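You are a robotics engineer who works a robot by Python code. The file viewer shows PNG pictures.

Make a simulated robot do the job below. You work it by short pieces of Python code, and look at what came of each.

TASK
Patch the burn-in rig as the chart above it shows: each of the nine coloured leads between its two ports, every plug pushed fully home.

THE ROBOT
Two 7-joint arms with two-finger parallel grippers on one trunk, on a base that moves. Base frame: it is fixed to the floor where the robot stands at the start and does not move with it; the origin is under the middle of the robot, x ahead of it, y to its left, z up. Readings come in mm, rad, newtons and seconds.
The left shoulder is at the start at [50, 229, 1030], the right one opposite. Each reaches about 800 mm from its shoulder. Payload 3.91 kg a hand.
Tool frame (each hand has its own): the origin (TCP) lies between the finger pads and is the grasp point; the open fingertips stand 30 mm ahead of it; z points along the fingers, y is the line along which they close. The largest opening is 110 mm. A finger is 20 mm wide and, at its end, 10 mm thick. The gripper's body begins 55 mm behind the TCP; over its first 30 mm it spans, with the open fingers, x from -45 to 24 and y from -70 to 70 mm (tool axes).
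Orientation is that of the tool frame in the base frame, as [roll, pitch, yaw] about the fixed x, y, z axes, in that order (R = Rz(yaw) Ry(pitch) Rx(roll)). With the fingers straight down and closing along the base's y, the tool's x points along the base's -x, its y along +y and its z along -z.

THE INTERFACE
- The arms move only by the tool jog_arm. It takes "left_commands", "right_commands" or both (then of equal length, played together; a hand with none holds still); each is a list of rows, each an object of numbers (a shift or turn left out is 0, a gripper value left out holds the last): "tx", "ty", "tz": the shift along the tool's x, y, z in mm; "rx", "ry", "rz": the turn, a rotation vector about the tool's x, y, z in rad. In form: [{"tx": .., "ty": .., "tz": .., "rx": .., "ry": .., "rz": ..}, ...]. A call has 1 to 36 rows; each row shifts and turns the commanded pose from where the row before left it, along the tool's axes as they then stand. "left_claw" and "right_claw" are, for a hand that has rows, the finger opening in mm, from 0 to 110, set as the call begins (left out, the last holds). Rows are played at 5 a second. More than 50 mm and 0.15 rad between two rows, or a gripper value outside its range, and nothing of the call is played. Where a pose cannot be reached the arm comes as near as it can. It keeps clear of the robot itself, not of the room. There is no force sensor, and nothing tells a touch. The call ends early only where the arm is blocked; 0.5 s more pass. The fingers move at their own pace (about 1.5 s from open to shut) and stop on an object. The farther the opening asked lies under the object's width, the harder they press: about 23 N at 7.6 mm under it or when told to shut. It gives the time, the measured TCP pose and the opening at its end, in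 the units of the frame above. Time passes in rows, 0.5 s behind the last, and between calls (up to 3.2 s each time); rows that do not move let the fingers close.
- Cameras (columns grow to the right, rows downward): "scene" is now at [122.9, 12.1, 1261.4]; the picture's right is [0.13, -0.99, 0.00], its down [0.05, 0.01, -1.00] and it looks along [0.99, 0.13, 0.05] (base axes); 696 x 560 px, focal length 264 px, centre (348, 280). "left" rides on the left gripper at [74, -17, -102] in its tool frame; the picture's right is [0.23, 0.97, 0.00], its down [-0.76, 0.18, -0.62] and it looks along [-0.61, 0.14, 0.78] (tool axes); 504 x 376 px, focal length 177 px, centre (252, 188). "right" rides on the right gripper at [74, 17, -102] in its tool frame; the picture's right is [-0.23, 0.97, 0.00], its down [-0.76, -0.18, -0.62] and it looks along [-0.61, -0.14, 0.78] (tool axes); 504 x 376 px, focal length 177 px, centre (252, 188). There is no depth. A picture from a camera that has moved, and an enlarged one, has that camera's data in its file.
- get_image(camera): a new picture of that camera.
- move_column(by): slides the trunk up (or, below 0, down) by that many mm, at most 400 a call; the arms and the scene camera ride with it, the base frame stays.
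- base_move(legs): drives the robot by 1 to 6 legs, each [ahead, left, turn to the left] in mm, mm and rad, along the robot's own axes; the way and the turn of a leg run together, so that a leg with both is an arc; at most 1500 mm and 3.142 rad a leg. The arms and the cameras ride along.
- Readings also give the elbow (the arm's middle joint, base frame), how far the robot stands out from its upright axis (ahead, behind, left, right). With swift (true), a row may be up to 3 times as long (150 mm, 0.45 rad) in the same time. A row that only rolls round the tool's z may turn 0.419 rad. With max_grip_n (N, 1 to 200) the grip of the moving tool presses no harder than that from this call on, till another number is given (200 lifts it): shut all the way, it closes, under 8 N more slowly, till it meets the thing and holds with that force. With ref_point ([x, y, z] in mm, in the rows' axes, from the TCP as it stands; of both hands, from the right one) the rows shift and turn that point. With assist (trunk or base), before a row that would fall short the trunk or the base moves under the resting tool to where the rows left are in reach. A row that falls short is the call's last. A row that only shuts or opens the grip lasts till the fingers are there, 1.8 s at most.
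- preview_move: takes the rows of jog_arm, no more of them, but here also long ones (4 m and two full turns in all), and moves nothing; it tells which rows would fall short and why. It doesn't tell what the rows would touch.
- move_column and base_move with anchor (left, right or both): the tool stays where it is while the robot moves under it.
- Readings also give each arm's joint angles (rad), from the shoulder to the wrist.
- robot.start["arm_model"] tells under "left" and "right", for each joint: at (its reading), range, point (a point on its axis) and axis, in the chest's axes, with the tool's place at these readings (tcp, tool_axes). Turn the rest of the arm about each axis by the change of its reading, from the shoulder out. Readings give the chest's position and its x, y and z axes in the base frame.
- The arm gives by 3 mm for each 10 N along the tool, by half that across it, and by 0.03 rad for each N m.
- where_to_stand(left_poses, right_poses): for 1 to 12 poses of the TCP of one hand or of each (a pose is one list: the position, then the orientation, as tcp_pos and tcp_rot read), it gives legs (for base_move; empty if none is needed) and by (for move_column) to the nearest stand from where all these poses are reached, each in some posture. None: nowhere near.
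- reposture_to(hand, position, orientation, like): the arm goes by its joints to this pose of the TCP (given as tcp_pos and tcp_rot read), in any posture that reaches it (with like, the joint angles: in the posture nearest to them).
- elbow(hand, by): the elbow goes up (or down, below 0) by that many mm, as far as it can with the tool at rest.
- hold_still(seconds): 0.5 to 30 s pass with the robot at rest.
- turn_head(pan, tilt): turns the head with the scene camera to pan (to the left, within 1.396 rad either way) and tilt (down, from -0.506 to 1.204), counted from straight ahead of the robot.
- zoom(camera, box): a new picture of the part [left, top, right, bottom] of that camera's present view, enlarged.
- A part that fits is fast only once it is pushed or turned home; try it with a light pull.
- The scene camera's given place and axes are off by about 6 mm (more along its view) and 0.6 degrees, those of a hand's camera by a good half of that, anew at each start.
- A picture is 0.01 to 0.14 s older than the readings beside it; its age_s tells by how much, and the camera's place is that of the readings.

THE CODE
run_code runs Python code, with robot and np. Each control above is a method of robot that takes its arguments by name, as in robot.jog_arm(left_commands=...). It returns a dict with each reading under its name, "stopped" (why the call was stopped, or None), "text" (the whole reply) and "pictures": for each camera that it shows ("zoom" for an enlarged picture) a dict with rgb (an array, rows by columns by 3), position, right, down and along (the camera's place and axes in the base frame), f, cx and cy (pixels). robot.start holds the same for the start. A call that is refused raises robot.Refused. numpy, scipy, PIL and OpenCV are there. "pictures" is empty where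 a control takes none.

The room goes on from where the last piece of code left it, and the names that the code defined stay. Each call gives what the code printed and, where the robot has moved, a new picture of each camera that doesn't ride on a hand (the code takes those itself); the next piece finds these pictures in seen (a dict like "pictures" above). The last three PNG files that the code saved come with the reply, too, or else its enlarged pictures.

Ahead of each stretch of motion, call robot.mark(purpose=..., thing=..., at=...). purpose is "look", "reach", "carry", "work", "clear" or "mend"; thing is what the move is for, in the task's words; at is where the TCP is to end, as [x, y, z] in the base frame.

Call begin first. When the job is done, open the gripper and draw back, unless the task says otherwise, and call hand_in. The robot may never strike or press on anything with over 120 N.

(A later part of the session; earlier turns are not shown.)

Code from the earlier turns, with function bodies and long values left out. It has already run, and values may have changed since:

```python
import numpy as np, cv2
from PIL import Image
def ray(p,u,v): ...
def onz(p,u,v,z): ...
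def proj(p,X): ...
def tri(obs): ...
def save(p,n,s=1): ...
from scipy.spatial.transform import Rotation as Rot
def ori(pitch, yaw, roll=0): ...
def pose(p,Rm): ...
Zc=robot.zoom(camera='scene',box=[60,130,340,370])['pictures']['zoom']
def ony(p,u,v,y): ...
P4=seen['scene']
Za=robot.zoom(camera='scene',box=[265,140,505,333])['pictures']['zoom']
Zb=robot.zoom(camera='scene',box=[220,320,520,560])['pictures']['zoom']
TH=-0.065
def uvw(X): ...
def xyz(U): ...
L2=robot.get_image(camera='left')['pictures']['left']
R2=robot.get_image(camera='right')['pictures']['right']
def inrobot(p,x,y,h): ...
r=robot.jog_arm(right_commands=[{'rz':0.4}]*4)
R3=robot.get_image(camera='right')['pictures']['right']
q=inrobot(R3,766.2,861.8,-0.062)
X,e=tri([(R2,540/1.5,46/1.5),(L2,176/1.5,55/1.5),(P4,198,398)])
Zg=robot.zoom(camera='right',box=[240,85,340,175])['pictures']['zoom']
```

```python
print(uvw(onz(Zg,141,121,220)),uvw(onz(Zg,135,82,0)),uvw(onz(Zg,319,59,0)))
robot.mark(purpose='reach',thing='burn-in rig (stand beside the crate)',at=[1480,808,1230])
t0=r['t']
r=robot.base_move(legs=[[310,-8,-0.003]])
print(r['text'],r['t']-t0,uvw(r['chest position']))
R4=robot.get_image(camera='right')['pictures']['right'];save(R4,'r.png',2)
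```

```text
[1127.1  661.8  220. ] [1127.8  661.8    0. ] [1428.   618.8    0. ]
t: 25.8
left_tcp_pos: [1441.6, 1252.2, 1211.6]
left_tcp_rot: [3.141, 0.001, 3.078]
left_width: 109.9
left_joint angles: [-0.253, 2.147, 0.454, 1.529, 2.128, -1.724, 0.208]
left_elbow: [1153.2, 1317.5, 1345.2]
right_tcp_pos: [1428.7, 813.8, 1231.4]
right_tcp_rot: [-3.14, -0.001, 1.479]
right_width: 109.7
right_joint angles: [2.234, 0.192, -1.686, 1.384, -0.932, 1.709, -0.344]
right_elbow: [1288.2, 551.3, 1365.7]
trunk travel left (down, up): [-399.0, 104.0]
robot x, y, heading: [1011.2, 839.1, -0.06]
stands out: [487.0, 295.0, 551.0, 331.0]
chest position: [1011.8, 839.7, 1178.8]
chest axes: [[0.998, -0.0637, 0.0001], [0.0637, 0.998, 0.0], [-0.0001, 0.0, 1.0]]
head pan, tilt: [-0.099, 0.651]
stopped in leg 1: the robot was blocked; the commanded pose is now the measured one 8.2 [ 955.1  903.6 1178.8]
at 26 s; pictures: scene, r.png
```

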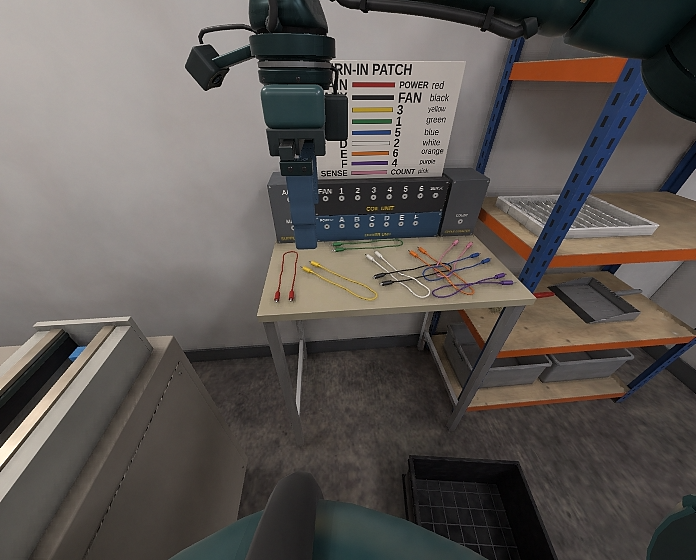

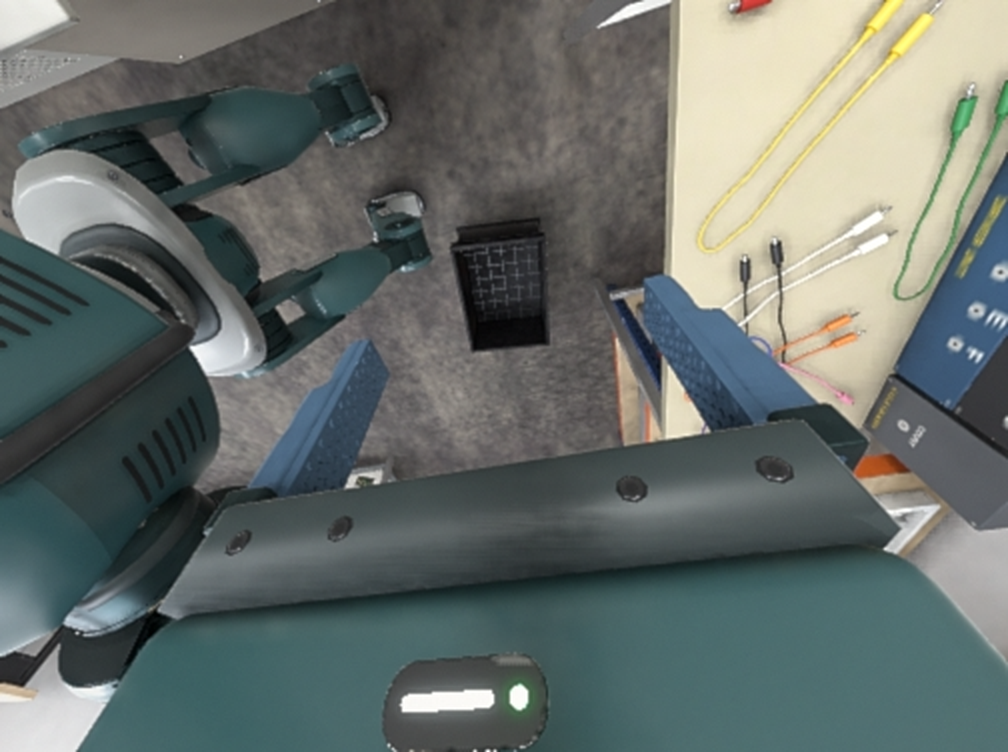

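```python
Zg2=robot.zoom(camera='right',box=[200,95,310,178])['pictures']['zoom']
Zi=robot.zoom(camera='right',box=[0,0,200,150])['pictures']['zoom']
Zj=robot.zoom(camera='scene',box=[380,430,540,560])['pictures']['zoom']
P5=seen['scene']
```

```text
at 26 s; pictures: 055_zoom.png, 056_zoom.png, 057_zoom.png
```

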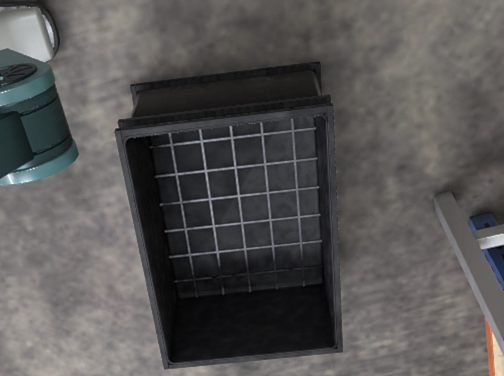

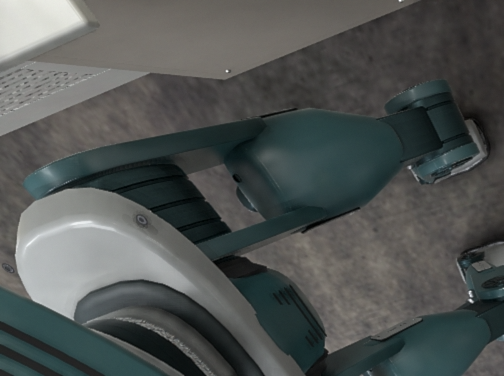

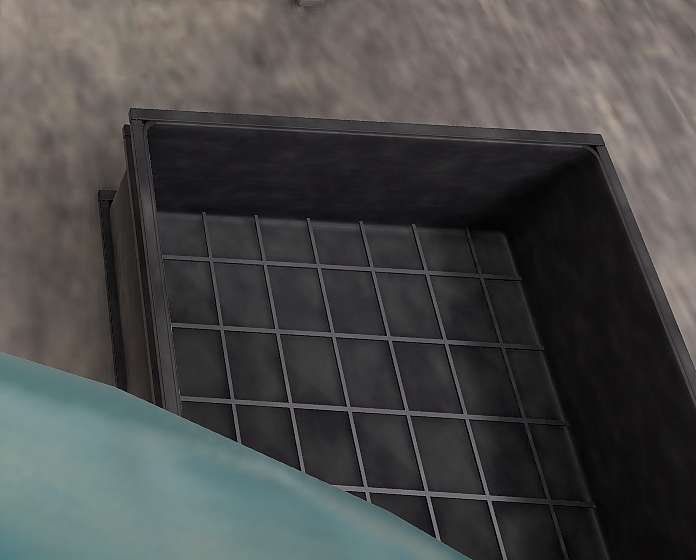

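```python
print('rim',uvw(onz(Zg2,115,129,220)),uvw(onz(Zg2,333,104,220)),uvw(onz(Zg2,164,368,220)),uvw(onz(Zg2,342,352,220)))
print('rim before',uvw(onz(Zg,141,121,220)),uvw(onz(Zg,354,93,220)),uvw(onz(Zg,160,353,220)),uvw(onz(Zg,332,336,220)))
print('floor',uvw(onz(Zg2,131,85,5)),uvw(onz(Zg2,320,62,5)))
print('scene rim',uvw(onz(Zj,130,108,220)),uvw(onz(Zj,601,134,220)),uvw(onz(Zj,99,190,5)))
# cabinet near-bottom corner
X,e=tri([(Zi,227,80),(Zc,279,512),(R3,265/2,32/2)]);print('cab near corner',uvw(X),e)
X,e=tri([(Zb,91,188),(Zc,528,318),(P5,250,470),(R2,470/1.5,170/1.5)]);print('cab far corner',uvw(X),e)
for h in (60,80,100):
    print(h,'R4',uvw(onz(Zi,227,80,h)),uvw(onz(Zi,418,0,h)),'R2',uvw(onz(R2,469/1.5,30/1.5,h)),uvw(onz(R2,470/1.5,170/1.5,h)),'P4',uvw(onz(Zb,91,188,h)),'Zc',uvw(onz(Zc,279,512,h)),uvw(onz(Zc,528,318,h)))
print('R2 crate',uvw(onz(R2,321/1.5,114/1.5,220)),uvw(onz(R2,327/1.5,200/1.5,220)))
```

```text
rim [1132.1  661.   220. ] [1427.6  617.8  220. ] [1073.8  264.9  220. ] [1368.9  220.6  220. ]
rim before [1127.1  661.8  220. ] [1425.5  622.1  220. ] [1074.   267.6  220. ] [1370.9  225.5  220. ]
floor [1130.7  658.6    5. ] [1426.9  616.3    5. ]
scene rim [1441.1  627.5  220. ] [1382.5  231.5  220. ] [1444.4  626.9    5. ]
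cab near corner [ 599.3 1252.7  122.2] [array([-4.4, -2.6]), array([5.1, 0.5]), array([-0.7, -0.2])]
cab far corner [1478.1 1237.3  152.5] [array([ 4.9, 12.9]), array([-1.3, -2. ]), array([-1.1, -1.3]), array([0.4, 2.6])]
60 R4 [ 564.4 1261.    60. ] [1026.8 1262.8   60. ] R2 [1014.4 1262.6   60. ] [1493.2 1258.8   60. ] P4 [1558.7 1278.7   60. ] Zc [ 623.4 1335.2   60. ] [1589.2 1330.8   60. ]
80 R4 [ 577.4 1256.5   80. ] [1032.6 1258.3   80. ] R2 [1014.9 1257.3   80. ] [1486.2 1253.6   80. ] P4 [1547.3 1272.8   80. ] Zc [ 614.4 1312.5   80. ] [1563.2 1308.1   80. ]
100 R4 [ 590.4 1252.   100. ] [1038.3 1253.8  100. ] R2 [1015.5 1252.1  100. ] [1479.3 1248.4  100. ] P4 [1535.9 1266.9  100. ] Zc [ 605.5 1289.7  100. ] [1537.3 1285.5  100. ]
R2 crate [1122.6  703.5  220. ] [1425.   616.9  220. ]
at 26 s; pictures: none, as the robot has not moved
```

```python
def ortho(p,u0,u1,v0,v1,z,res=1.0):
    us=np.arange(u1,u0,-res);vs=np.arange(v1,v0,-res)
    U,V=np.meshgrid(us,vs,indexing='ij')
    c,s=np.cos(TH),np.sin(TH)
    X=np.stack([U*c-V*s,U*s+V*c,np.full_like(U,z)],-1)
    uv=proj(p,X).astype(np.float32)
    return cv2.remap(p['rgb'],uv[...,0]-0.5,uv[...,1]-0.5,cv2.INTER_CUBIC)
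A=ortho(Zg,950,1650,450,850,0,1.0);B=ortho(Zg2,950,1650,450,850,0,1.0)
ga=cv2.cvtColor(A,cv2.COLOR_RGB2GRAY).astype(np.float32);gb=cv2.cvtColor(B,cv2.COLOR_RGB2GRAY).astype(np.float32)
def match(ga,gb,r0,r1,c0,c1,m=15):
    t=ga[r0:r1,c0:c1];s=gb[r0-m:r1+m,c0-m:c1+m]
    R_=cv2.matchTemplate(s,t,cv2.TM_CCOEFF_NORMED);i,j=np.unravel_index(R_.argmax(),R_.shape)
    def sp(a,b,c): return 0.5*(a-c)/(a-2*b+c)
    di=sp(R_[i-1,j],R_[i,j],R_[i+1,j]) if 0<i<2*m else 0;dj=sp(R_[i,j-1],R_[i,j],R_[i,j+1]) if 0<j<2*m else 0
    return round(i+di-m,1),round(j+dj-m,1),round(float(R_.max()),2)
for box in [(150,300,90,170),(300,450,90,170),(450,580,90,160),(80,180,150,350),(540,620,130,300)]: print('floor',box,match(ga,gb,*box))
print('corner near',match(ga,gb,505,535,175,198),'far',match(ga,gb,210,240,215,238))
Image.fromarray(np.hstack([A,B])).resize((1200,1050),Image.LANCZOS).save('o.png')
```

```text
floor (150, 300, 90, 170) (np.float64(1.5), np.float64(0.9), 1.0)
floor (300, 450, 90, 170) (np.float64(2.3), np.float64(1.1), 1.0)
floor (450, 580, 90, 160) (np.float64(0.6), np.float64(1.7), 0.98)
floor (80, 180, 150, 350) (np.float64(1.1), np.float64(1.0), 0.98)
floor (540, 620, 130, 300) (np.float64(7.1), np.float64(1.1), 0.63)
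corner near (np.float64(-0.1), np.float64(2.9), 0.99) far (np.float64(0.1), np.float64(4.1), 0.98)
at 26 s; pictures: o.png
```

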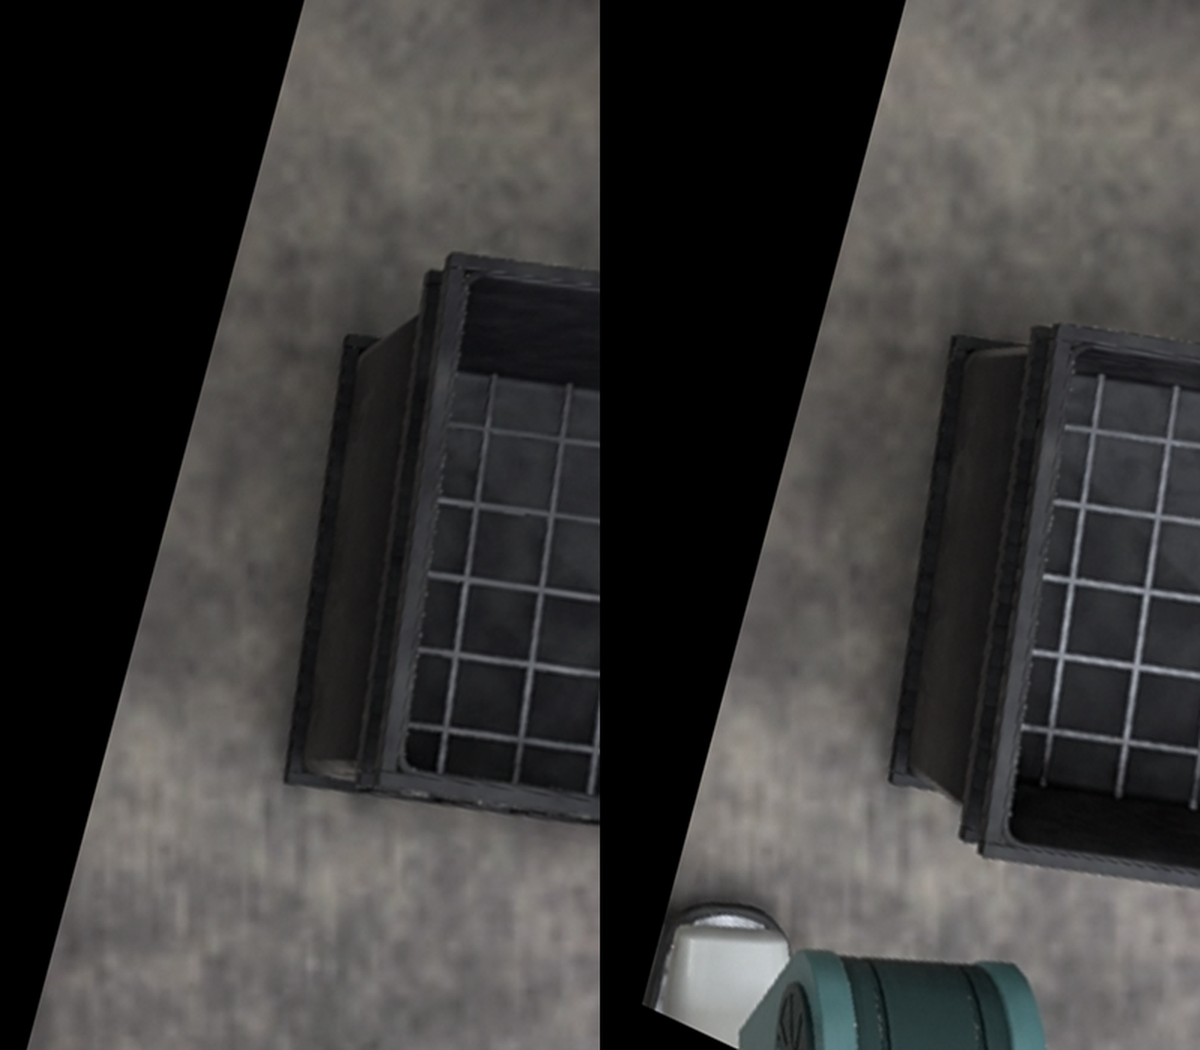

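```python
import re
from scipy.spatial.transform import Slerp
ST=dict(r)
def upd(r_):
    global ST
    ST.update({k:v for k,v in r_.items() if k!='pictures'});return r_
def tcp(h): return np.array(ST[h+'_tcp_pos'],float),Rot.from_euler('xyz',ST[h+'_tcp_rot']).as_matrix()
def leg_for(U,head_room,frm=None):
    x,y,h=frm if frm is not None else ST['robot x, y, heading']
    T=xyz(U);dh=head_room+TH-h
    d=Rot.from_euler('z',-(h+dh/2)).as_matrix()[:2,:2]@(T-np.array([x,y]))
    k=1 if abs(dh)<1e-6 else (dh/2)/np.sin(dh/2)
    return [float(d[0]*k),float(d[1]*k),float(dh)],(T[0],T[1],h+dh)
l1,f=leg_for([905,902],0.0);l2,f=leg_for([855,824],-0.9,f)
print(l1,l2)
robot.mark(purpose='reach',thing='crate in the way of the rig',at=[float(x) for x in xyz([1195,651,215])])
r=upd(robot.base_move(legs=[l1,l2]))
print(r['text'],uvw(r['chest position']))
```

```text
[-49.56391131994183, -0.8858457451854889, -0.0050000000000000044] [-11.478540629277163, -95.16252338167261, -0.9000000000000001]
t: 29.1
left_tcp_pos: [1499.3, 682.3, 1211.1]
left_tcp_rot: [-3.142, 0.0, 2.169]
left_width: 109.9
left_joint angles: [-0.253, 2.149, 0.454, 1.529, 2.128, -1.724, 0.208]
left_elbow: [1369.2, 949.1, 1345.8]
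right_tcp_pos: [1144.6, 425.6, 1230.9]
right_tcp_rot: [-3.139, -0.001, 0.57]
right_width: 109.7
right_joint angles: [2.234, 0.192, -1.686, 1.384, -0.932, 1.709, -0.344]
right_elbow: [852.5, 373.5, 1369.9]
trunk travel left (down, up): [-399.0, 104.0]
robot x, y, heading: [907.2, 769.8, -0.972]
stands out: [487.0, 295.0, 552.0, 330.0]
chest position: [907.6, 768.2, 1179.3]
chest axes: [[0.5634, -0.8262, 0.0002], [0.8262, 0.5634, -0.0005], [0.0004, 0.0005, 1.0]]
head pan, tilt: [-0.099, 0.651] [ 855.8  825.5 1179.3]
at 29 s; pictures: scene
```

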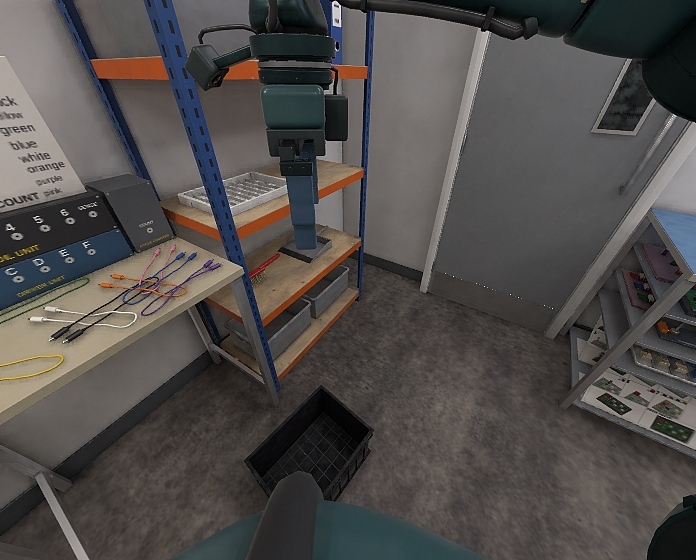

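```python
def oriR(pitch,yaw,roll=0): return ori(pitch,yaw+TH,roll)
def rows_from(poses,p0,R0):
    rows=[];p,Rm=np.array(p0,float),R0
    for q,Q in poses:
        t=Rm.T@(np.array(q)-p);rv=Rot.from_matrix(Rm.T@Q).as_rotvec()
        rows.append(dict(tx=float(t[0]),ty=float(t[1]),tz=float(t[2]),rx=float(rv[0]),ry=float(rv[1]),rz=float(rv[2])))
        p,Rm=np.array(q,float),Q
    return rows
def line(p0,R0,p1,R1,step=45,rstep=0.14,n=None):
    p0=np.array(p0,float);p1=np.array(p1,float);rv=Rot.from_matrix(R0.T@R1).as_rotvec()
    if n is None: n=max(1,int(np.ceil(max(np.linalg.norm(p1-p0)/step,np.linalg.norm(rv)/rstep))))
    return [(p0+(p1-p0)*k/n,R0@Rot.from_rotvec(rv*k/n).as_matrix()) for k in range(1,n+1)]
p0,R0=tcp('left')
for U in ([1195,651,215],[1280,639,215]):
  for zz in (515,215):
    rows=rows_from(line(p0,R0,xyz([U[0],U[1],zz]),oriR(0,-0.145),step=100),p0,R0)
    print(U,zz,robot.preview_move(left_commands=rows)['text'])
  print(robot.where_to_stand(left_poses=[pose(xyz(U),oriR(0,-0.145))])['text'])
```

```text
[1195, 651, 215] 515 left hand would fall short: row 5, 6, 7, 8 (row 5: joint 1, 2 at its end (1 is at the shoulder); short by 35.0 mm and 0.035 rad; another posture of the arm reaches the last pose; with assist the robot looks for a place from which the rows are in reach)
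[1195, 651, 215] 215 left hand would fall short: row 5, 6, 7, 8, 9, 10, 11 (row 5: joint 1, 2 at its end (1 is at the shoulder); short by 38.0 mm and 0.035 rad; no clear posture reaches the last pose from here; it does with the base 0.0 mm ahead and -100.0 to the left and the trunk moved by -300.0; with assist the robot looks for a place from which the rows are in reach)
legs: [[75.0, -150.0, 0.0], [0.0, 0.0, -0.262]]
by: -300.0
[1280, 639, 215] 515 left hand would fall short: row 5, 6, 7, 8 (row 5: joint 1, 2 at its end (1 is at the shoulder); short by 33.0 mm and 0.035 rad; another posture of the arm reaches the last pose; with assist the robot looks for a place from which the rows are in reach)
[1280, 639, 215] 215 left hand would fall short: row 5, 6, 7, 8, 9, 10, 11 (row 5: joint 1, 2 at its end (1 is at the shoulder); short by 41.0 mm and 0.035 rad; the last pose is in reach with the trunk moved by -350.0 mm; with assist the robot looks for a place from which the rows are in reach)
legs: [[0.0, 0.0, -0.524]]
by: -300.0
at 29 s; pictures: scene
```

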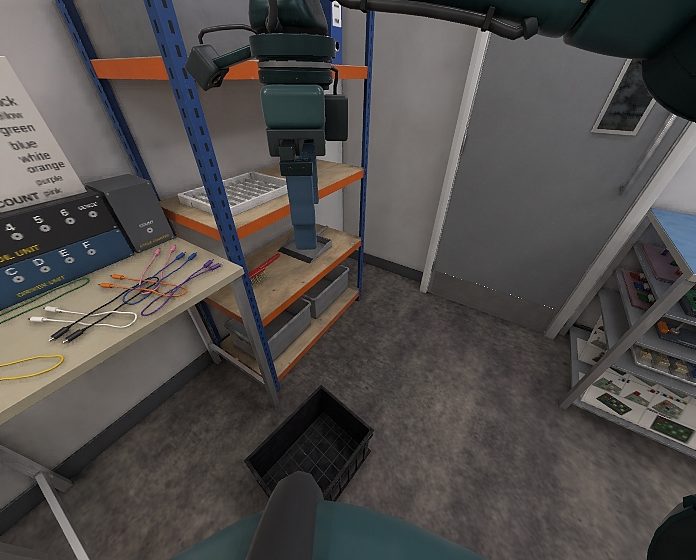

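```python
from scipy.optimize import least_squares
AM=robot.start['arm_model']
def rotm(a,t):
    a=a/np.linalg.norm(a);K=np.array([[0,-a[2],a[1]],[a[2],0,-a[0]],[-a[1],a[0],0]])
    return np.eye(3)+np.sin(t)*K+(1-np.cos(t))*K@K
MD={h:dict(at=np.array(m['at']),rng=np.array(m['range']),pt=np.array(m['point']),ax=np.array(m['axis']),tcp=np.array(m['tcp']),R=np.array(m['tool_axes']).T) for h,m in AM.items()}
def fk(h,q,jac=False):
    m=MD[h];Rm=np.eye(3);t=np.zeros(3);pts=[];axs=[]
    for i in range(7):
        pts.append(Rm@m['pt'][i]+t);axs.append(Rm@m['ax'][i])
        Q=rotm(m['ax'][i],q[i]-m['at'][i]);t=t+Rm@(m['pt'][i]-Q@m['pt'][i]);Rm=Rm@Q
    p=Rm@m['tcp']+t;pts=np.array(pts);axs=np.array(axs)
    if jac: return p,Rm@m['R'],pts,np.vstack([np.cross(axs,p-pts).T,200*axs.T])
    return p,Rm@m['R'],pts
def chest(): return np.array(ST['chest position']),np.array(ST['chest axes']).T
def ik(h,p,Rm,q0,it=60,center=0.0):
    m=MD[h];q=np.array(q0,float);lo,hi=m['rng'].T;mid=(lo+hi)/2;hw=(hi-lo)/2
    for k in range(it):
        pp,RR,pts,J=fk(h,q,True)
        e=np.r_[p-pp,200*Rot.from_matrix(Rm@RR.T).as_rotvec()]
        Ji=J.T@np.linalg.inv(J@J.T+100*np.eye(6));dq=Ji@e
        if center and k<it-6:
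            g=-((q-mid)/hw)**5/hw*center;dq+=g-np.linalg.pinv(J)@J@g
        n=np.abs(dq).max()
        if n>0.3: dq*=0.3/n
        q=np.clip(q+dq,lo,hi)
        if not center and np.linalg.norm(e)<0.05: break
    pp,RR,pts=fk(h,q);e=np.r_[p-pp,200*Rot.from_matrix(Rm@RR.T).as_rotvec()]
    return q,np.linalg.norm(e),pts
def margin(h,q): lo,hi=MD[h]['rng'].T;return np.minimum(q-lo,hi-q).min()
c,C=chest()
for h in('left','right'):
    pp,RR,pts=fk(h,ST[h+'_joint angles']);print(c+C@pp,ST[h+'_tcp_pos'],c+C@pts[3],ST[h+'_elbow'])
print(np.linalg.norm(pts[3]-pts[1]),np.linalg.norm(pts[5]-pts[3]))
print(fk('left',np.zeros(7))[2],fk('left',np.zeros(7))[1],fk('right',np.zeros(7))[1])
rng=np.random.default_rng(0)
def sols(h,p,Rm,n=12):
    out=[];lo,hi=MD[h]['rng'].T
    for k in range(n):
        q,e,pts=ik(h,p,Rm,lo+(hi-lo)*rng.random(7),80,0.3)
        if e<1 and not any(np.abs(q-o[0]).max()<0.3 for o in out): out.append((q,margin(h,q),pts[3]))
    return sorted(out,key=lambda o:-o[1])
for U in ([1250,643,515],):
    for s in sols('left',C.T@(xyz(U)-c),C.T@oriR(0,-.145)): print(np.round(s[0],2).tolist(),round(s[1],2),s[2])
```

```text
[1498.1  682.3 1212. ] [1499.3, 682.3, 1211.1] [1370.3  948.6 1345.7] [1369.2, 949.1, 1345.8]
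[1142.9  424.8 1230.4] [1144.6, 425.6, 1230.9] [ 851.5  373.9 1367.4] [852.5, 373.5, 1369.9]
310.63060748164196 300.67674915554886
[[  50.   164.6    0. ]
 [  50.   229.     0. ]
 [  50.   229.   -93. ]
 [  70.   229.  -310. ]
 [  50.   229.  -406.1]
 [  49.9  229.  -610. ]
 [  49.9  229.  -665. ]] [[-1. -0. -0.]
 [-0.  1.  0.]
 [ 0.  0. -1.]] [[-1.  0.  0.]
 [ 0.  1.  0.]
 [-0.  0. -1.]]
[0.63, 0.32, -1.6, 0.75, 1.06, -0.73, 1.45] 0.72 [ 226.5  306.4 -243.7]
[0.63, 0.32, -1.62, 0.75, -2.07, 0.72, -1.69] 0.72 [ 227.4  306.3 -243.1]
[0.3, -0.24, 0.51, 0.75, 2.71, 0.95, -2.56] 0.15 [ 155.2  164.5 -285.1]
[0.86, -0.34, 2.29, 0.75, 1.42, 0.44, -2.97] 0.03 [ 266.5  140.9 -204.6]
[0.74, -0.4, 1.93, 0.75, -1.4, -0.57, 0.17] 0.0 [ 243.   125.4 -220.3]
at 29 s; pictures: none, as the robot has not moved
```

```python
np.set_printoptions(precision=2,suppress=True,linewidth=170)
hd=-1.35+TH
Cn=Rot.from_euler('z',hd).as_matrix()
U=[1215,648,500]
q0=np.array(ST['left_joint angles'])
for yaw in (-.145,-.145-np.pi):
  print('yaw',yaw, Cn.T@(xyz(U)-c))
  for s in sols('left',Cn.T@(xyz(U)-c),Cn.T@oriR(0,yaw),16)[:3]:
    print(np.round(s[0],2).tolist(),round(s[1],2),s[2])
    print('   ',[ (uvw(c+Cn@fk('left',q0+(s[0]-q0)*t)[0]).round().tolist(),uvw(c+Cn@fk('left',q0+(s[0]-q0)*t)[2][3]).round().tolist()) for t in (0,.25,.5,.75)])
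  print(robot.where_to_stand(left_poses=[pose(xyz([1215,648,215]),oriR(0,yaw)),pose(xyz([1225,598,215]),oriR(0,yaw+.145))])['text'])
```

```text
yaw -0.145 [ 251.89  311.61 -679.3 ]
[0.28, 0.7, -1.36, 1.14, 0.75, -0.63, 1.96] 1.04 [ 122.9   414.83 -238.07]
    [([1373.0, 528.0, 1212.0], [1352.0, 823.0, 1346.0]), ([1520.0, 588.0, 1031.0], [1392.0, 866.0, 1243.0]), ([1528.0, 655.0, 803.0], [1392.0, 876.0, 1126.0]), ([1410.0, 675.0, 611.0], [1355.0, 849.0, 1019.0])]
[-0.17, 0.14, 0.08, 1.14, 0.18, -0.98, 1.05] 0.54 [  16.88  272.39 -305.84]
    [([1373.0, 528.0, 1212.0], [1352.0, 823.0, 1346.0]), ([1521.0, 565.0, 1058.0], [1397.0, 870.0, 1204.0]), ([1553.0, 627.0, 838.0], [1366.0, 896.0, 1054.0]), ([1440.0, 666.0, 626.0], [1267.0, 895.0, 933.0])]
[0.47, 0.71, -1.73, 1.14, -2.33, 0.52, -0.98] 0.53 [ 160.62  415.64 -222.37]
    [([1373.0, 528.0, 1212.0], [1352.0, 823.0, 1346.0]), ([1657.0, 590.0, 1079.0], [1391.0, 869.0, 1243.0]), ([1664.0, 557.0, 897.0], [1393.0, 872.0, 1126.0]), ([1385.0, 526.0, 639.0], [1359.0, 831.0, 1023.0])]
legs: [[0.0, 0.0, -1.047]]
by: -300.0
yaw -3.286592653589793 [ 251.89  311.61 -679.3 ]
[0.28, 0.7, -1.37, 1.14, -2.39, 0.63, 1.97] 0.47 [ 123.69  414.88 -237.78]
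    [([1373.0, 528.0, 1212.0], [1352.0, 823.0, 1346.0]), ([1655.0, 572.0, 1095.0], [1392.0, 866.0, 1243.0]), ([1669.0, 541.0, 928.0], [1392.0, 875.0, 1126.0]), ([1407.0, 522.0, 658.0], [1355.0, 849.0, 1019.0])]
[0.13, 0.66, -1.07, 1.14, -2.47, 0.71, 1.81] 0.39 [  92.85  405.43 -252.1 ]
    [([1373.0, 528.0, 1212.0], [1352.0, 823.0, 1346.0]), ([1654.0, 557.0, 1105.0], [1393.0, 864.0, 1240.0]), ([1670.0, 529.0, 948.0], [1391.0, 878.0, 1121.0]), ([1420.0, 518.0, 671.0], [1348.0, 863.0, 1010.0])]
[0.81, -0.22, 2.42, 1.14, -0.81, -0.52, 2.62] 0.15 [ 259.7   173.45 -222.39]
    [([1373.0, 528.0, 1212.0], [1352.0, 823.0, 1346.0]), ([1567.0, 580.0, 1342.0], [1395.0, 884.0, 1191.0]), ([1754.0, 816.0, 1184.0], [1360.0, 840.0, 1025.0]), ([1640.0, 844.0, 733.0], [1247.0, 719.0, 934.0])]
legs: [[0.0, 0.0, -1.047]]
by: -300.0
at 29 s; pictures: scene
```

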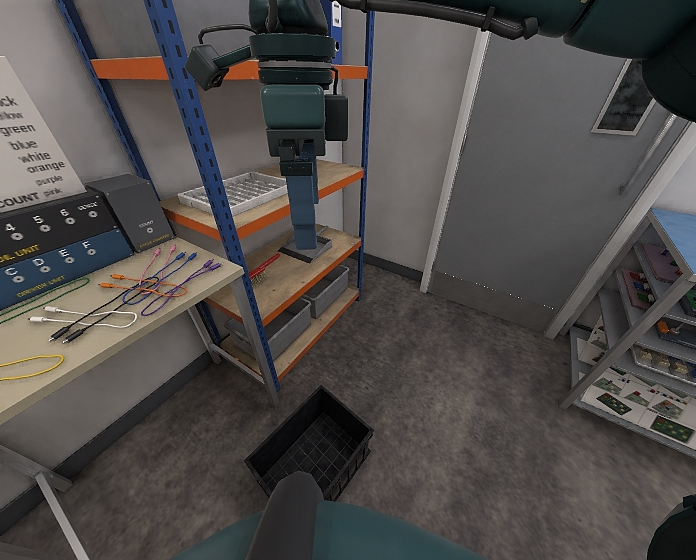

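```python
for cu,hr in [((810,830),-1.5),((810,830),-1.7),((830,830),-1.8)]:
    Cn=Rot.from_euler('z',hr+TH).as_matrix();cn=xyz([*cu,1179.3])
    s=sols('left',Cn.T@(xyz(U)-cn),Cn.T@oriR(0,-.145),16)[0]
    print(cu,hr,Cn.T@(xyz(U)-cn),np.round(s[0],2).tolist(),round(s[1],2),s[2])
    print('   ',[ (uvw(cn+Cn@fk('left',q0+(s[0]-q0)*t)[0]).round().tolist()) for t in (0,.2,.3,.4,.5,.6,.75)])
```

```text
(810, 830) -1.5 [ 210.19  391.11 -679.3 ] [0.19, 0.84, -1.34, 1.11, 0.88, -0.47, 1.94] 1.07 [  96.9   446.9  -216.43]
    [[1277.0, 458.0, 1212.0], [1409.0, 477.0, 1079.0], [1450.0, 501.0, 996.0], [1471.0, 530.0, 908.0], [1470.0, 560.0, 820.0], [1450.0, 588.0, 737.0], [1386.0, 619.0, 626.0]]
(810, 830) -1.7 [ 128.3   425.07 -679.3 ] [-0.45, 0.35, 0.15, 1.16, 0.54, -0.81, 1.17] 0.7 [ -58.17  339.09 -269.63]
    [[1194.0, 373.0, 1212.0], [1304.0, 348.0, 1096.0], [1348.0, 355.0, 1023.0], [1381.0, 373.0, 941.0], [1398.0, 404.0, 856.0], [1398.0, 444.0, 770.0], [1363.0, 518.0, 650.0]]
(830, 830) -1.8 [  89.77  416.28 -679.3 ] [-0.37, 0.83, -0.76, 1.2, 0.67, -0.42, 2.07] 0.79 [ -14.76  449.26 -209.32]
    [[1166.0, 337.0, 1212.0], [1284.0, 306.0, 1074.0], [1332.0, 315.0, 993.0], [1368.0, 338.0, 909.0], [1388.0, 374.0, 824.0], [1390.0, 419.0, 743.0], [1359.0, 498.0, 632.0]]
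at 29 s; pictures: none, as the robot has not moved
```

```python
l1,f=leg_for([812,830],-1.58)
r=upd(robot.base_move(legs=[l1]))
c,C=chest();print(uvw(c),r['stopped'])
U=[1215,648,520]
qg,e,pts=ik('left',C.T@(xyz(U)-c),C.T@oriR(0,-.145),[0.15,0.84,-1.3,1.11,0.88,-0.47,1.98])
print(qg,e)
ps=pose(xyz(U),oriR(0,-.145))
r=upd(robot.reposture_to(hand='left',position=ps[:3],orientation=ps[3:],like=[float(x) for x in qg]))
print(r['text'],uvw(r['left_tcp_pos']))
L5=robot.get_image(camera='left')['pictures']['left'];save(L5,'l.png',2)
```

```text
[ 812.28  827.31 1179.6 ] None
[ 0.07  0.95 -1.27  1.26  0.77 -0.46  2.12] 0.0006169195817961593
t: 35.4
left_tcp_pos: [1254.5, 568.3, 519.2]
left_tcp_rot: [3.138, 0.0, 2.932]
left_width: 109.9
left_joint angles: [0.038, 0.944, -1.203, 1.265, 0.777, -0.49, 2.07]
left_elbow: [1325.1, 675.5, 979.7]
right_tcp_pos: [832.3, 358.4, 1230.7]
right_tcp_rot: [-3.141, -0.003, -0.108]
right_width: 109.7
right_joint angles: [2.236, 0.192, -1.686, 1.381, -0.93, 1.71, -0.346]
right_elbow: [574.7, 503.3, 1367.9]
trunk travel left (down, up): [-399.0, 104.0]
robot x, y, heading: [861.4, 775.9, -1.652]
stands out: [487.0, 295.0, 535.0, 331.0]
chest position: [864.2, 774.8, 1178.1]
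chest axes: [[-0.0787, -0.9969, -0.0001], [0.9969, -0.0787, 0.0], [0.0, -0.0001, 1.0]]
head pan, tilt: [-0.099, 0.651] [1214.94  648.58  519.2 ]
at 35 s; pictures: scene, l.png
```

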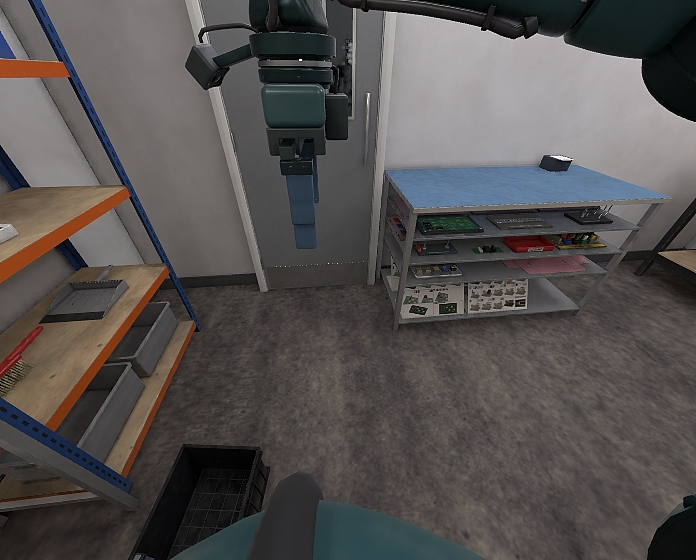

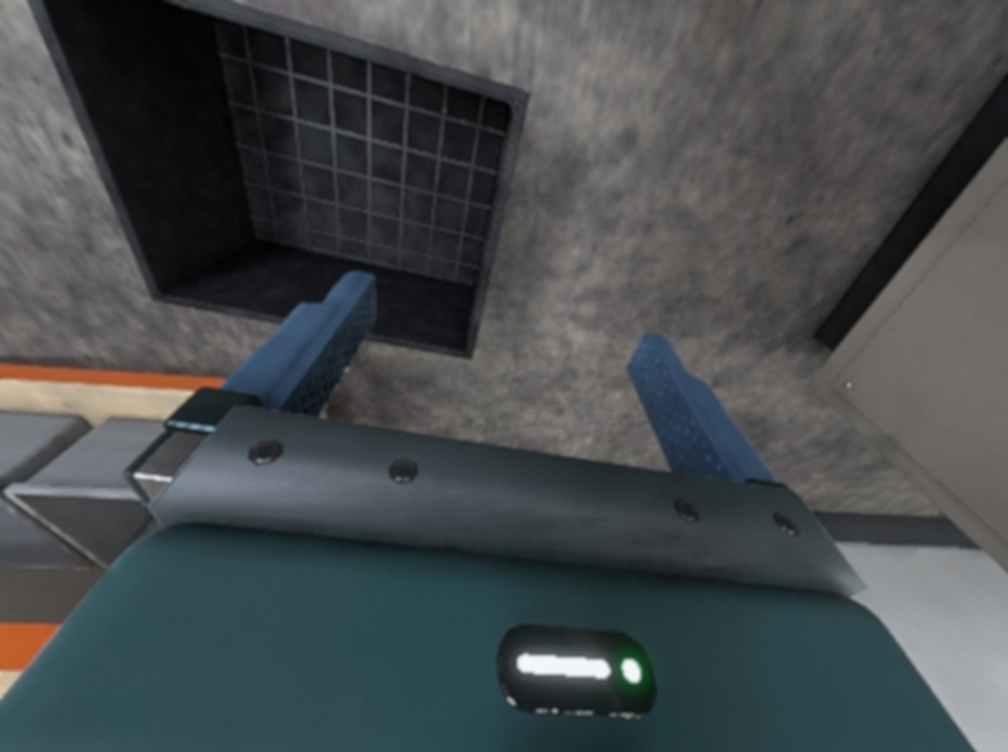

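```python
for uv in [(530,92),(472,358),(155,298),(511,104)]: print(uvw(onz(L5,uv[0]/2,uv[1]/2,220)))
print('kick',uvw(onz(L5,816/2,337/2,0)),'cab',uvw(onz(L5,808/2,385/2,120)))
Lc0=robot.zoom(camera='left',box=[60,0,330,200])['pictures']['zoom']
robot.mark(purpose='reach',thing='crate in the way of the rig',at=[float(x) for x in xyz([1215,643,205])])
r=upd(robot.move_column(by=-255))
print(r['text'],uvw(r['left_tcp_pos']))
L6=robot.get_image(camera='left')['pictures']['left'];save(L6,'l.png',2)
```

```text
[1136.04  664.78  220.  ]
[1429.21  621.94  220.  ]
[1370.58  231.98  220.  ]
[1145.83  648.87  220.  ]
kick [1476.45 1318.52    0.  ] cab [1511.92 1238.84  120.  ]
t: 39.1
left_tcp_pos: [1256.0, 567.7, 265.2]
left_tcp_rot: [3.138, 0.0, 2.932]
left_width: 109.9
left_joint angles: [0.042, 0.942, -1.21, 1.26, 0.78, -0.487, 2.072]
left_elbow: [1327.4, 674.2, 727.3]
right_tcp_pos: [832.0, 358.7, 975.5]
right_tcp_rot: [-3.141, -0.003, -0.108]
right_width: 109.7
right_joint angles: [2.234, 0.194, -1.684, 1.384, -0.934, 1.709, -0.344]
right_elbow: [572.5, 500.7, 1111.8]
trunk travel left (down, up): [-144.0, 359.0]
robot x, y, heading: [861.4, 775.8, -1.652]
stands out: [487.0, 295.0, 534.0, 331.0]
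chest position: [864.9, 774.4, 924.5]
chest axes: [[-0.0786, -0.9969, -0.0001], [0.9969, -0.0786, 0.0], [0.0, -0.0001, 1.0]]
head pan, tilt: [-0.099, 0.651] [1216.47  648.08  265.2 ]
at 39 s; pictures: scene, l.png
```

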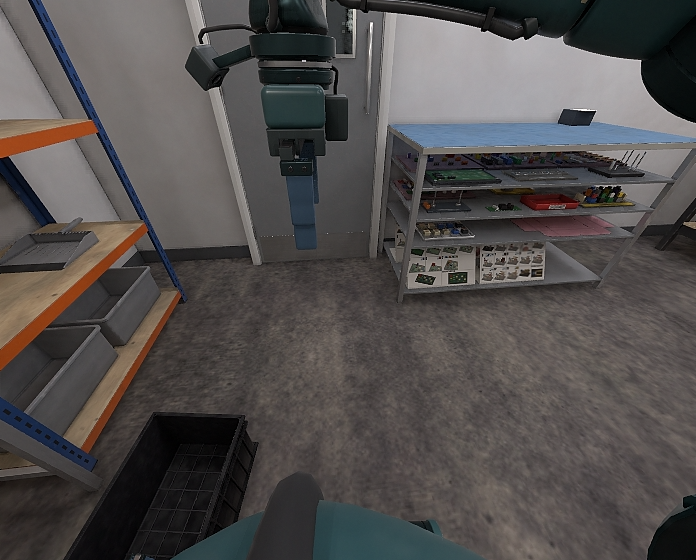

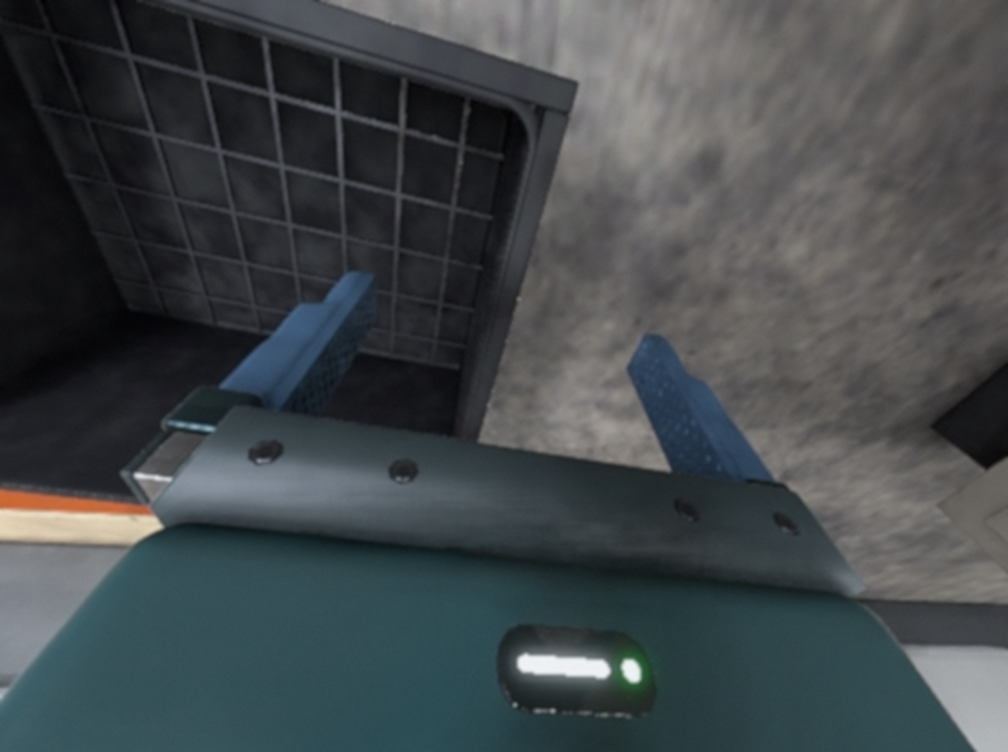

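```python
X,e=tri([(L5,530/2,92/2),(L6,578/2,82/2)]);print(uvw(X),e,uvw(onz(L6,578/2,82/2,220)),uvw(onz(L6,480/2,435/2,220)))
def jog(h,poses,claw=None,p0=None,R0=None,check=True,**kw):
    if p0 is None: p0,R0=tcp(h)
    rows=rows_from(poses,p0,R0)
    if check:
        t=robot.preview_move(**{h+'_commands':rows})['text']
        if 'short' in t.replace('no row would fall short',''): 
            print('PREVIEW',t)
            if 'would fall short' in t: raise RuntimeError('short')
    a={h+'_commands':rows}
    if claw is not None: a[h+'_claw']=claw
    r_=upd(robot.jog_arm(**a,**kw))
    p,Rm=tcp(h)
    print('t',r_['t'],h,'uv',uvw(p),'err',uvw(p-poses[-1][0]),'rot err',Rot.from_matrix(poses[-1][1].T@Rm).as_rotvec().round(3).tolist(),'w',r_[h+'_width'],'stopped',r_['stopped'])
    return r_
def hold(h,claw,n=1,**kw):
    r_=upd(robot.jog_arm(**{h+'_commands':[{'tz':0.0}]*n,h+'_claw':claw},**kw));print('t',r_['t'],'w',r_[h+'_width'],uvw(r_[h+'_tcp_pos']),r_['stopped']);return r_
p0,R0=tcp('left')
g0=xyz([1215,647,208]);g1=xyz([1185,603,208])
ps=line(p0,R0,g0,oriR(0,-.145),step=30)
print(robot.preview_move(left_commands=rows_from(ps+line(g0,oriR(0,-.145),g1,oriR(0,0),step=12),p0,R0))['text'])
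```

```text
[1135.94  664.37  226.31] [array([-0. , -0.1]), array([0. , 0.3])] [1135.58  665.36  220.  ] [1304.49  641.02  220.  ]
every row is in reach
at 39 s; pictures: scene
```

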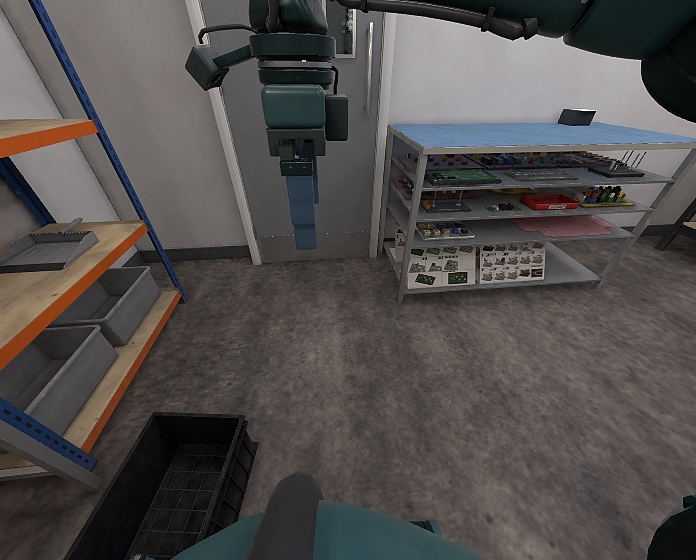

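```python
jog('left',ps,claw=50)
hold('left',0)
robot.mark(purpose='work',thing='crate in the way of the rig (slide it a little aside)',at=[float(x) for x in g1])
p0,R0=tcp('left')
jog('left',line(p0,R0,g1,oriR(0,0),step=10))
L7=robot.get_image(camera='left')['pictures']['left'];save(L7,'l.png',2)
Zk=robot.zoom(camera='scene',box=[50,390,270,560])['pictures']['zoom'];save(Zk,'k.png')
```

```text
t 40.0 left uv [1214.02  647.22  207.1 ] err [-0.98  0.22 -0.9 ] rot err [0.002, 0.004, 0.001] w 50.3 stopped None
t 41.0 w 12.0 [1212.72  644.23  208.1 ] None
t 42.6 left uv [1185.19  606.76  207.6 ] err [ 0.19  3.76 -0.4 ] rot err [-0.001, -0.005, 0.015] w 12.7 stopped None
at 43 s; pictures: scene, l.png, k.png
```

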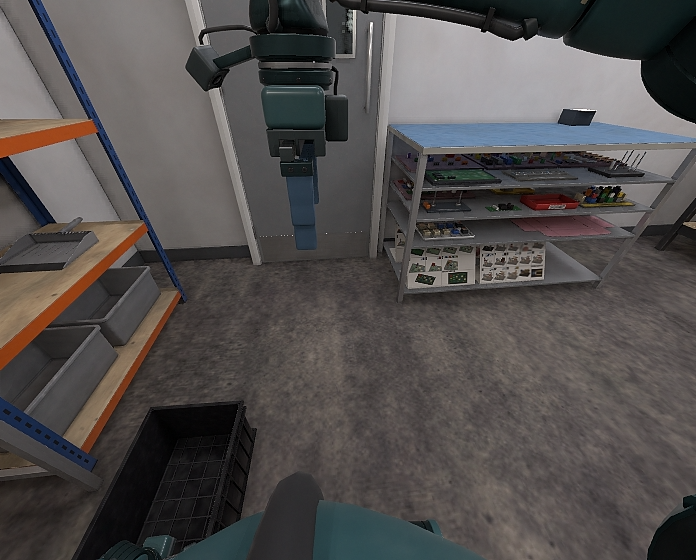

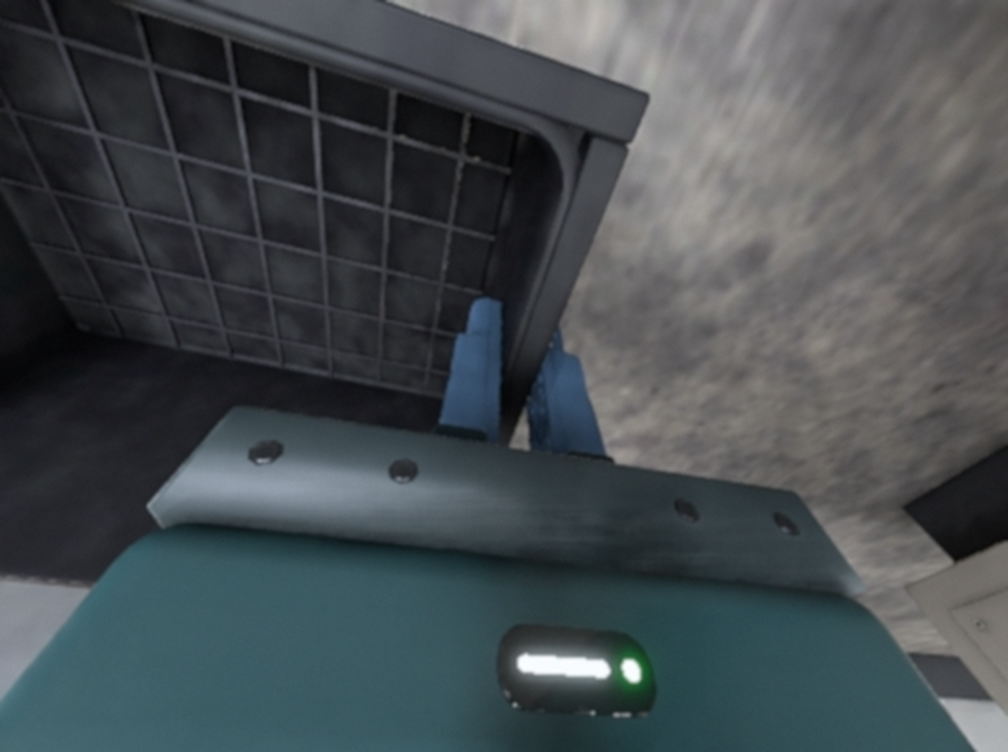

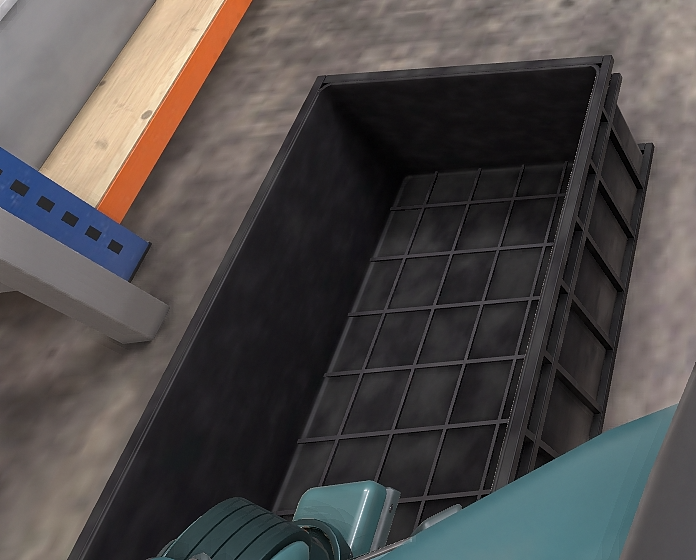

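```python
S=seen['scene']
a0=uvw(onz(S,153,412,222));b0=uvw(onz(S,246,415,222));a1=uvw(onz(Zk,318,76,222));b1=uvw(onz(Zk,613,55,222))
def cen(a,b):
    d=(a-b)[:2];d/=np.linalg.norm(d);n=np.array([-d[1],d[0]]);return (a+b)[:2]/2+200*n,np.arctan2(d[1],d[0]),np.linalg.norm(a-b)
print(cen(a0,b0),cen(a1,b1))
nl=uvw(onz(L7,650/2,93/2,223));e2=uvw(onz(L7,515/2,430/2,223));e3=uvw(onz(L7,383/2,0,223));print(nl,e2,e3,np.arctan2(*(e2-nl)[1::-1]),np.arctan2(*(nl-e3)[1::-1])-np.pi/2)
```

```text
(array([1263.54,  434.76]), np.float64(-0.14442945513657388), np.float64(306.6710478237014)) (array([1258.78,  401.95]), np.float64(-0.03778622534702268), np.float64(302.7062916184896))
[1104.93  618.26  223.  ] [1202.37  615.08  223.  ] [1103.29  568.23  223.  ] -0.032589796417149236 -0.03284203675705233
at 43 s; pictures: none, as the robot has not moved
```

```python
p0,R0=tcp('left')
jog('left',line(p0,R0,p0+xyz([-9,-7,0]),Rot.from_euler('z',0.035).as_matrix()@R0,n=2))
robot.mark(purpose='clear',thing='crate in the way of the rig',at=[float(x) for x in xyz([1180,600,520])])
hold('left',45)
p0,R0=tcp('left')
L8=robot.get_image(camera='left')['pictures']['left'];save(L8,'l.png',2)
Zk2=robot.zoom(camera='scene',box=[50,390,270,560])['pictures']['zoom'];save(Zk2,'k.png')
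```

```text
t 43.2 left uv [1176.43  599.78  208.8 ] err [0.24 0.02 1.2 ] rot err [0.001, 0.002, -0.002] w 12.9 stopped None
t 44.0 w 44.6 [1177.73  598.26  208.5 ] None
at 44 s; pictures: scene, l.png, k.png
```

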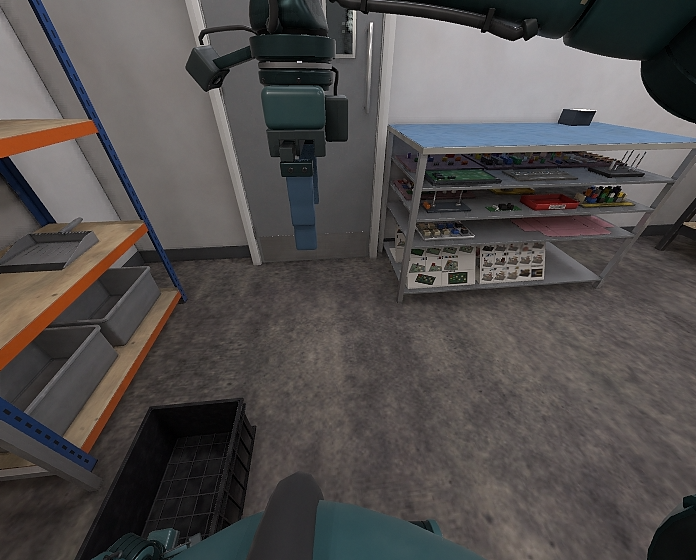

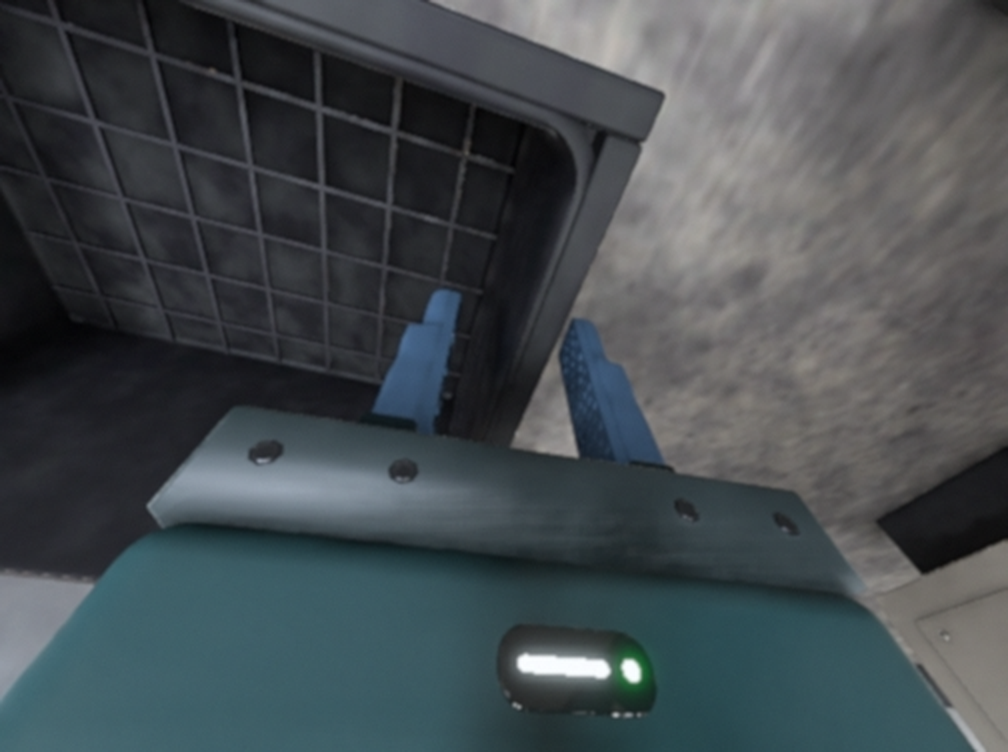

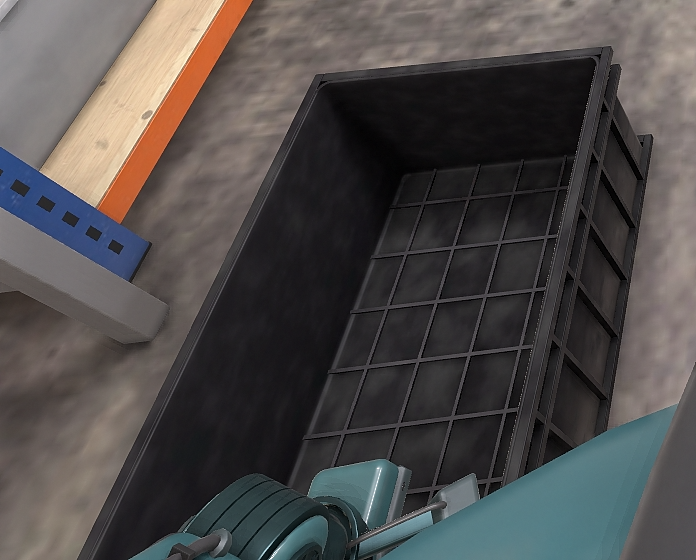

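```python
a1=uvw(onz(Zk2,315,75,222));b1=uvw(onz(Zk2,612,46,222));print(cen(a1,b1))
print(uvw(onz(L8,665/2,93/2,223)),uvw(onz(L8,510/2,445/2,223)))
r=upd(robot.move_column(by=275))
print(r['text'])
O=ortho(Za,1530,1950,300,1100,882,0.7);Image.fromarray(O).save('o.png')
```

```text
(array([1256.43,  395.98]), np.float64(-0.008134483841452699), np.float64(303.23556089481207))
[1096.52  607.85  223.  ] [1204.29  607.33  223.  ]
t: 48.0
left_tcp_pos: [1213.1, 521.3, 484.3]
left_tcp_rot: [3.141, 0.002, 3.115]
left_width: 44.6
left_joint angles: [0.176, 0.649, -1.225, 0.864, 0.927, -0.475, 2.028]
left_elbow: [1255.0, 639.0, 943.8]
right_tcp_pos: [832.6, 359.2, 1249.6]
right_tcp_rot: [-3.141, -0.003, -0.109]
right_width: 109.7
right_joint angles: [2.234, 0.194, -1.686, 1.386, -0.932, 1.707, -0.344]
right_elbow: [573.2, 499.8, 1386.6]
trunk travel left (down, up): [-419.0, 84.0]
robot x, y, heading: [861.4, 775.8, -1.652]
stands out: [487.0, 295.0, 468.0, 331.0]
chest position: [865.8, 773.5, 1198.3]
chest axes: [[-0.0786, -0.9969, 0.0], [0.9969, -0.0786, 0.0], [0.0, 0.0, 1.0]]
head pan, tilt: [-0.099, 0.651]
at 48 s; pictures: scene, o.png
```

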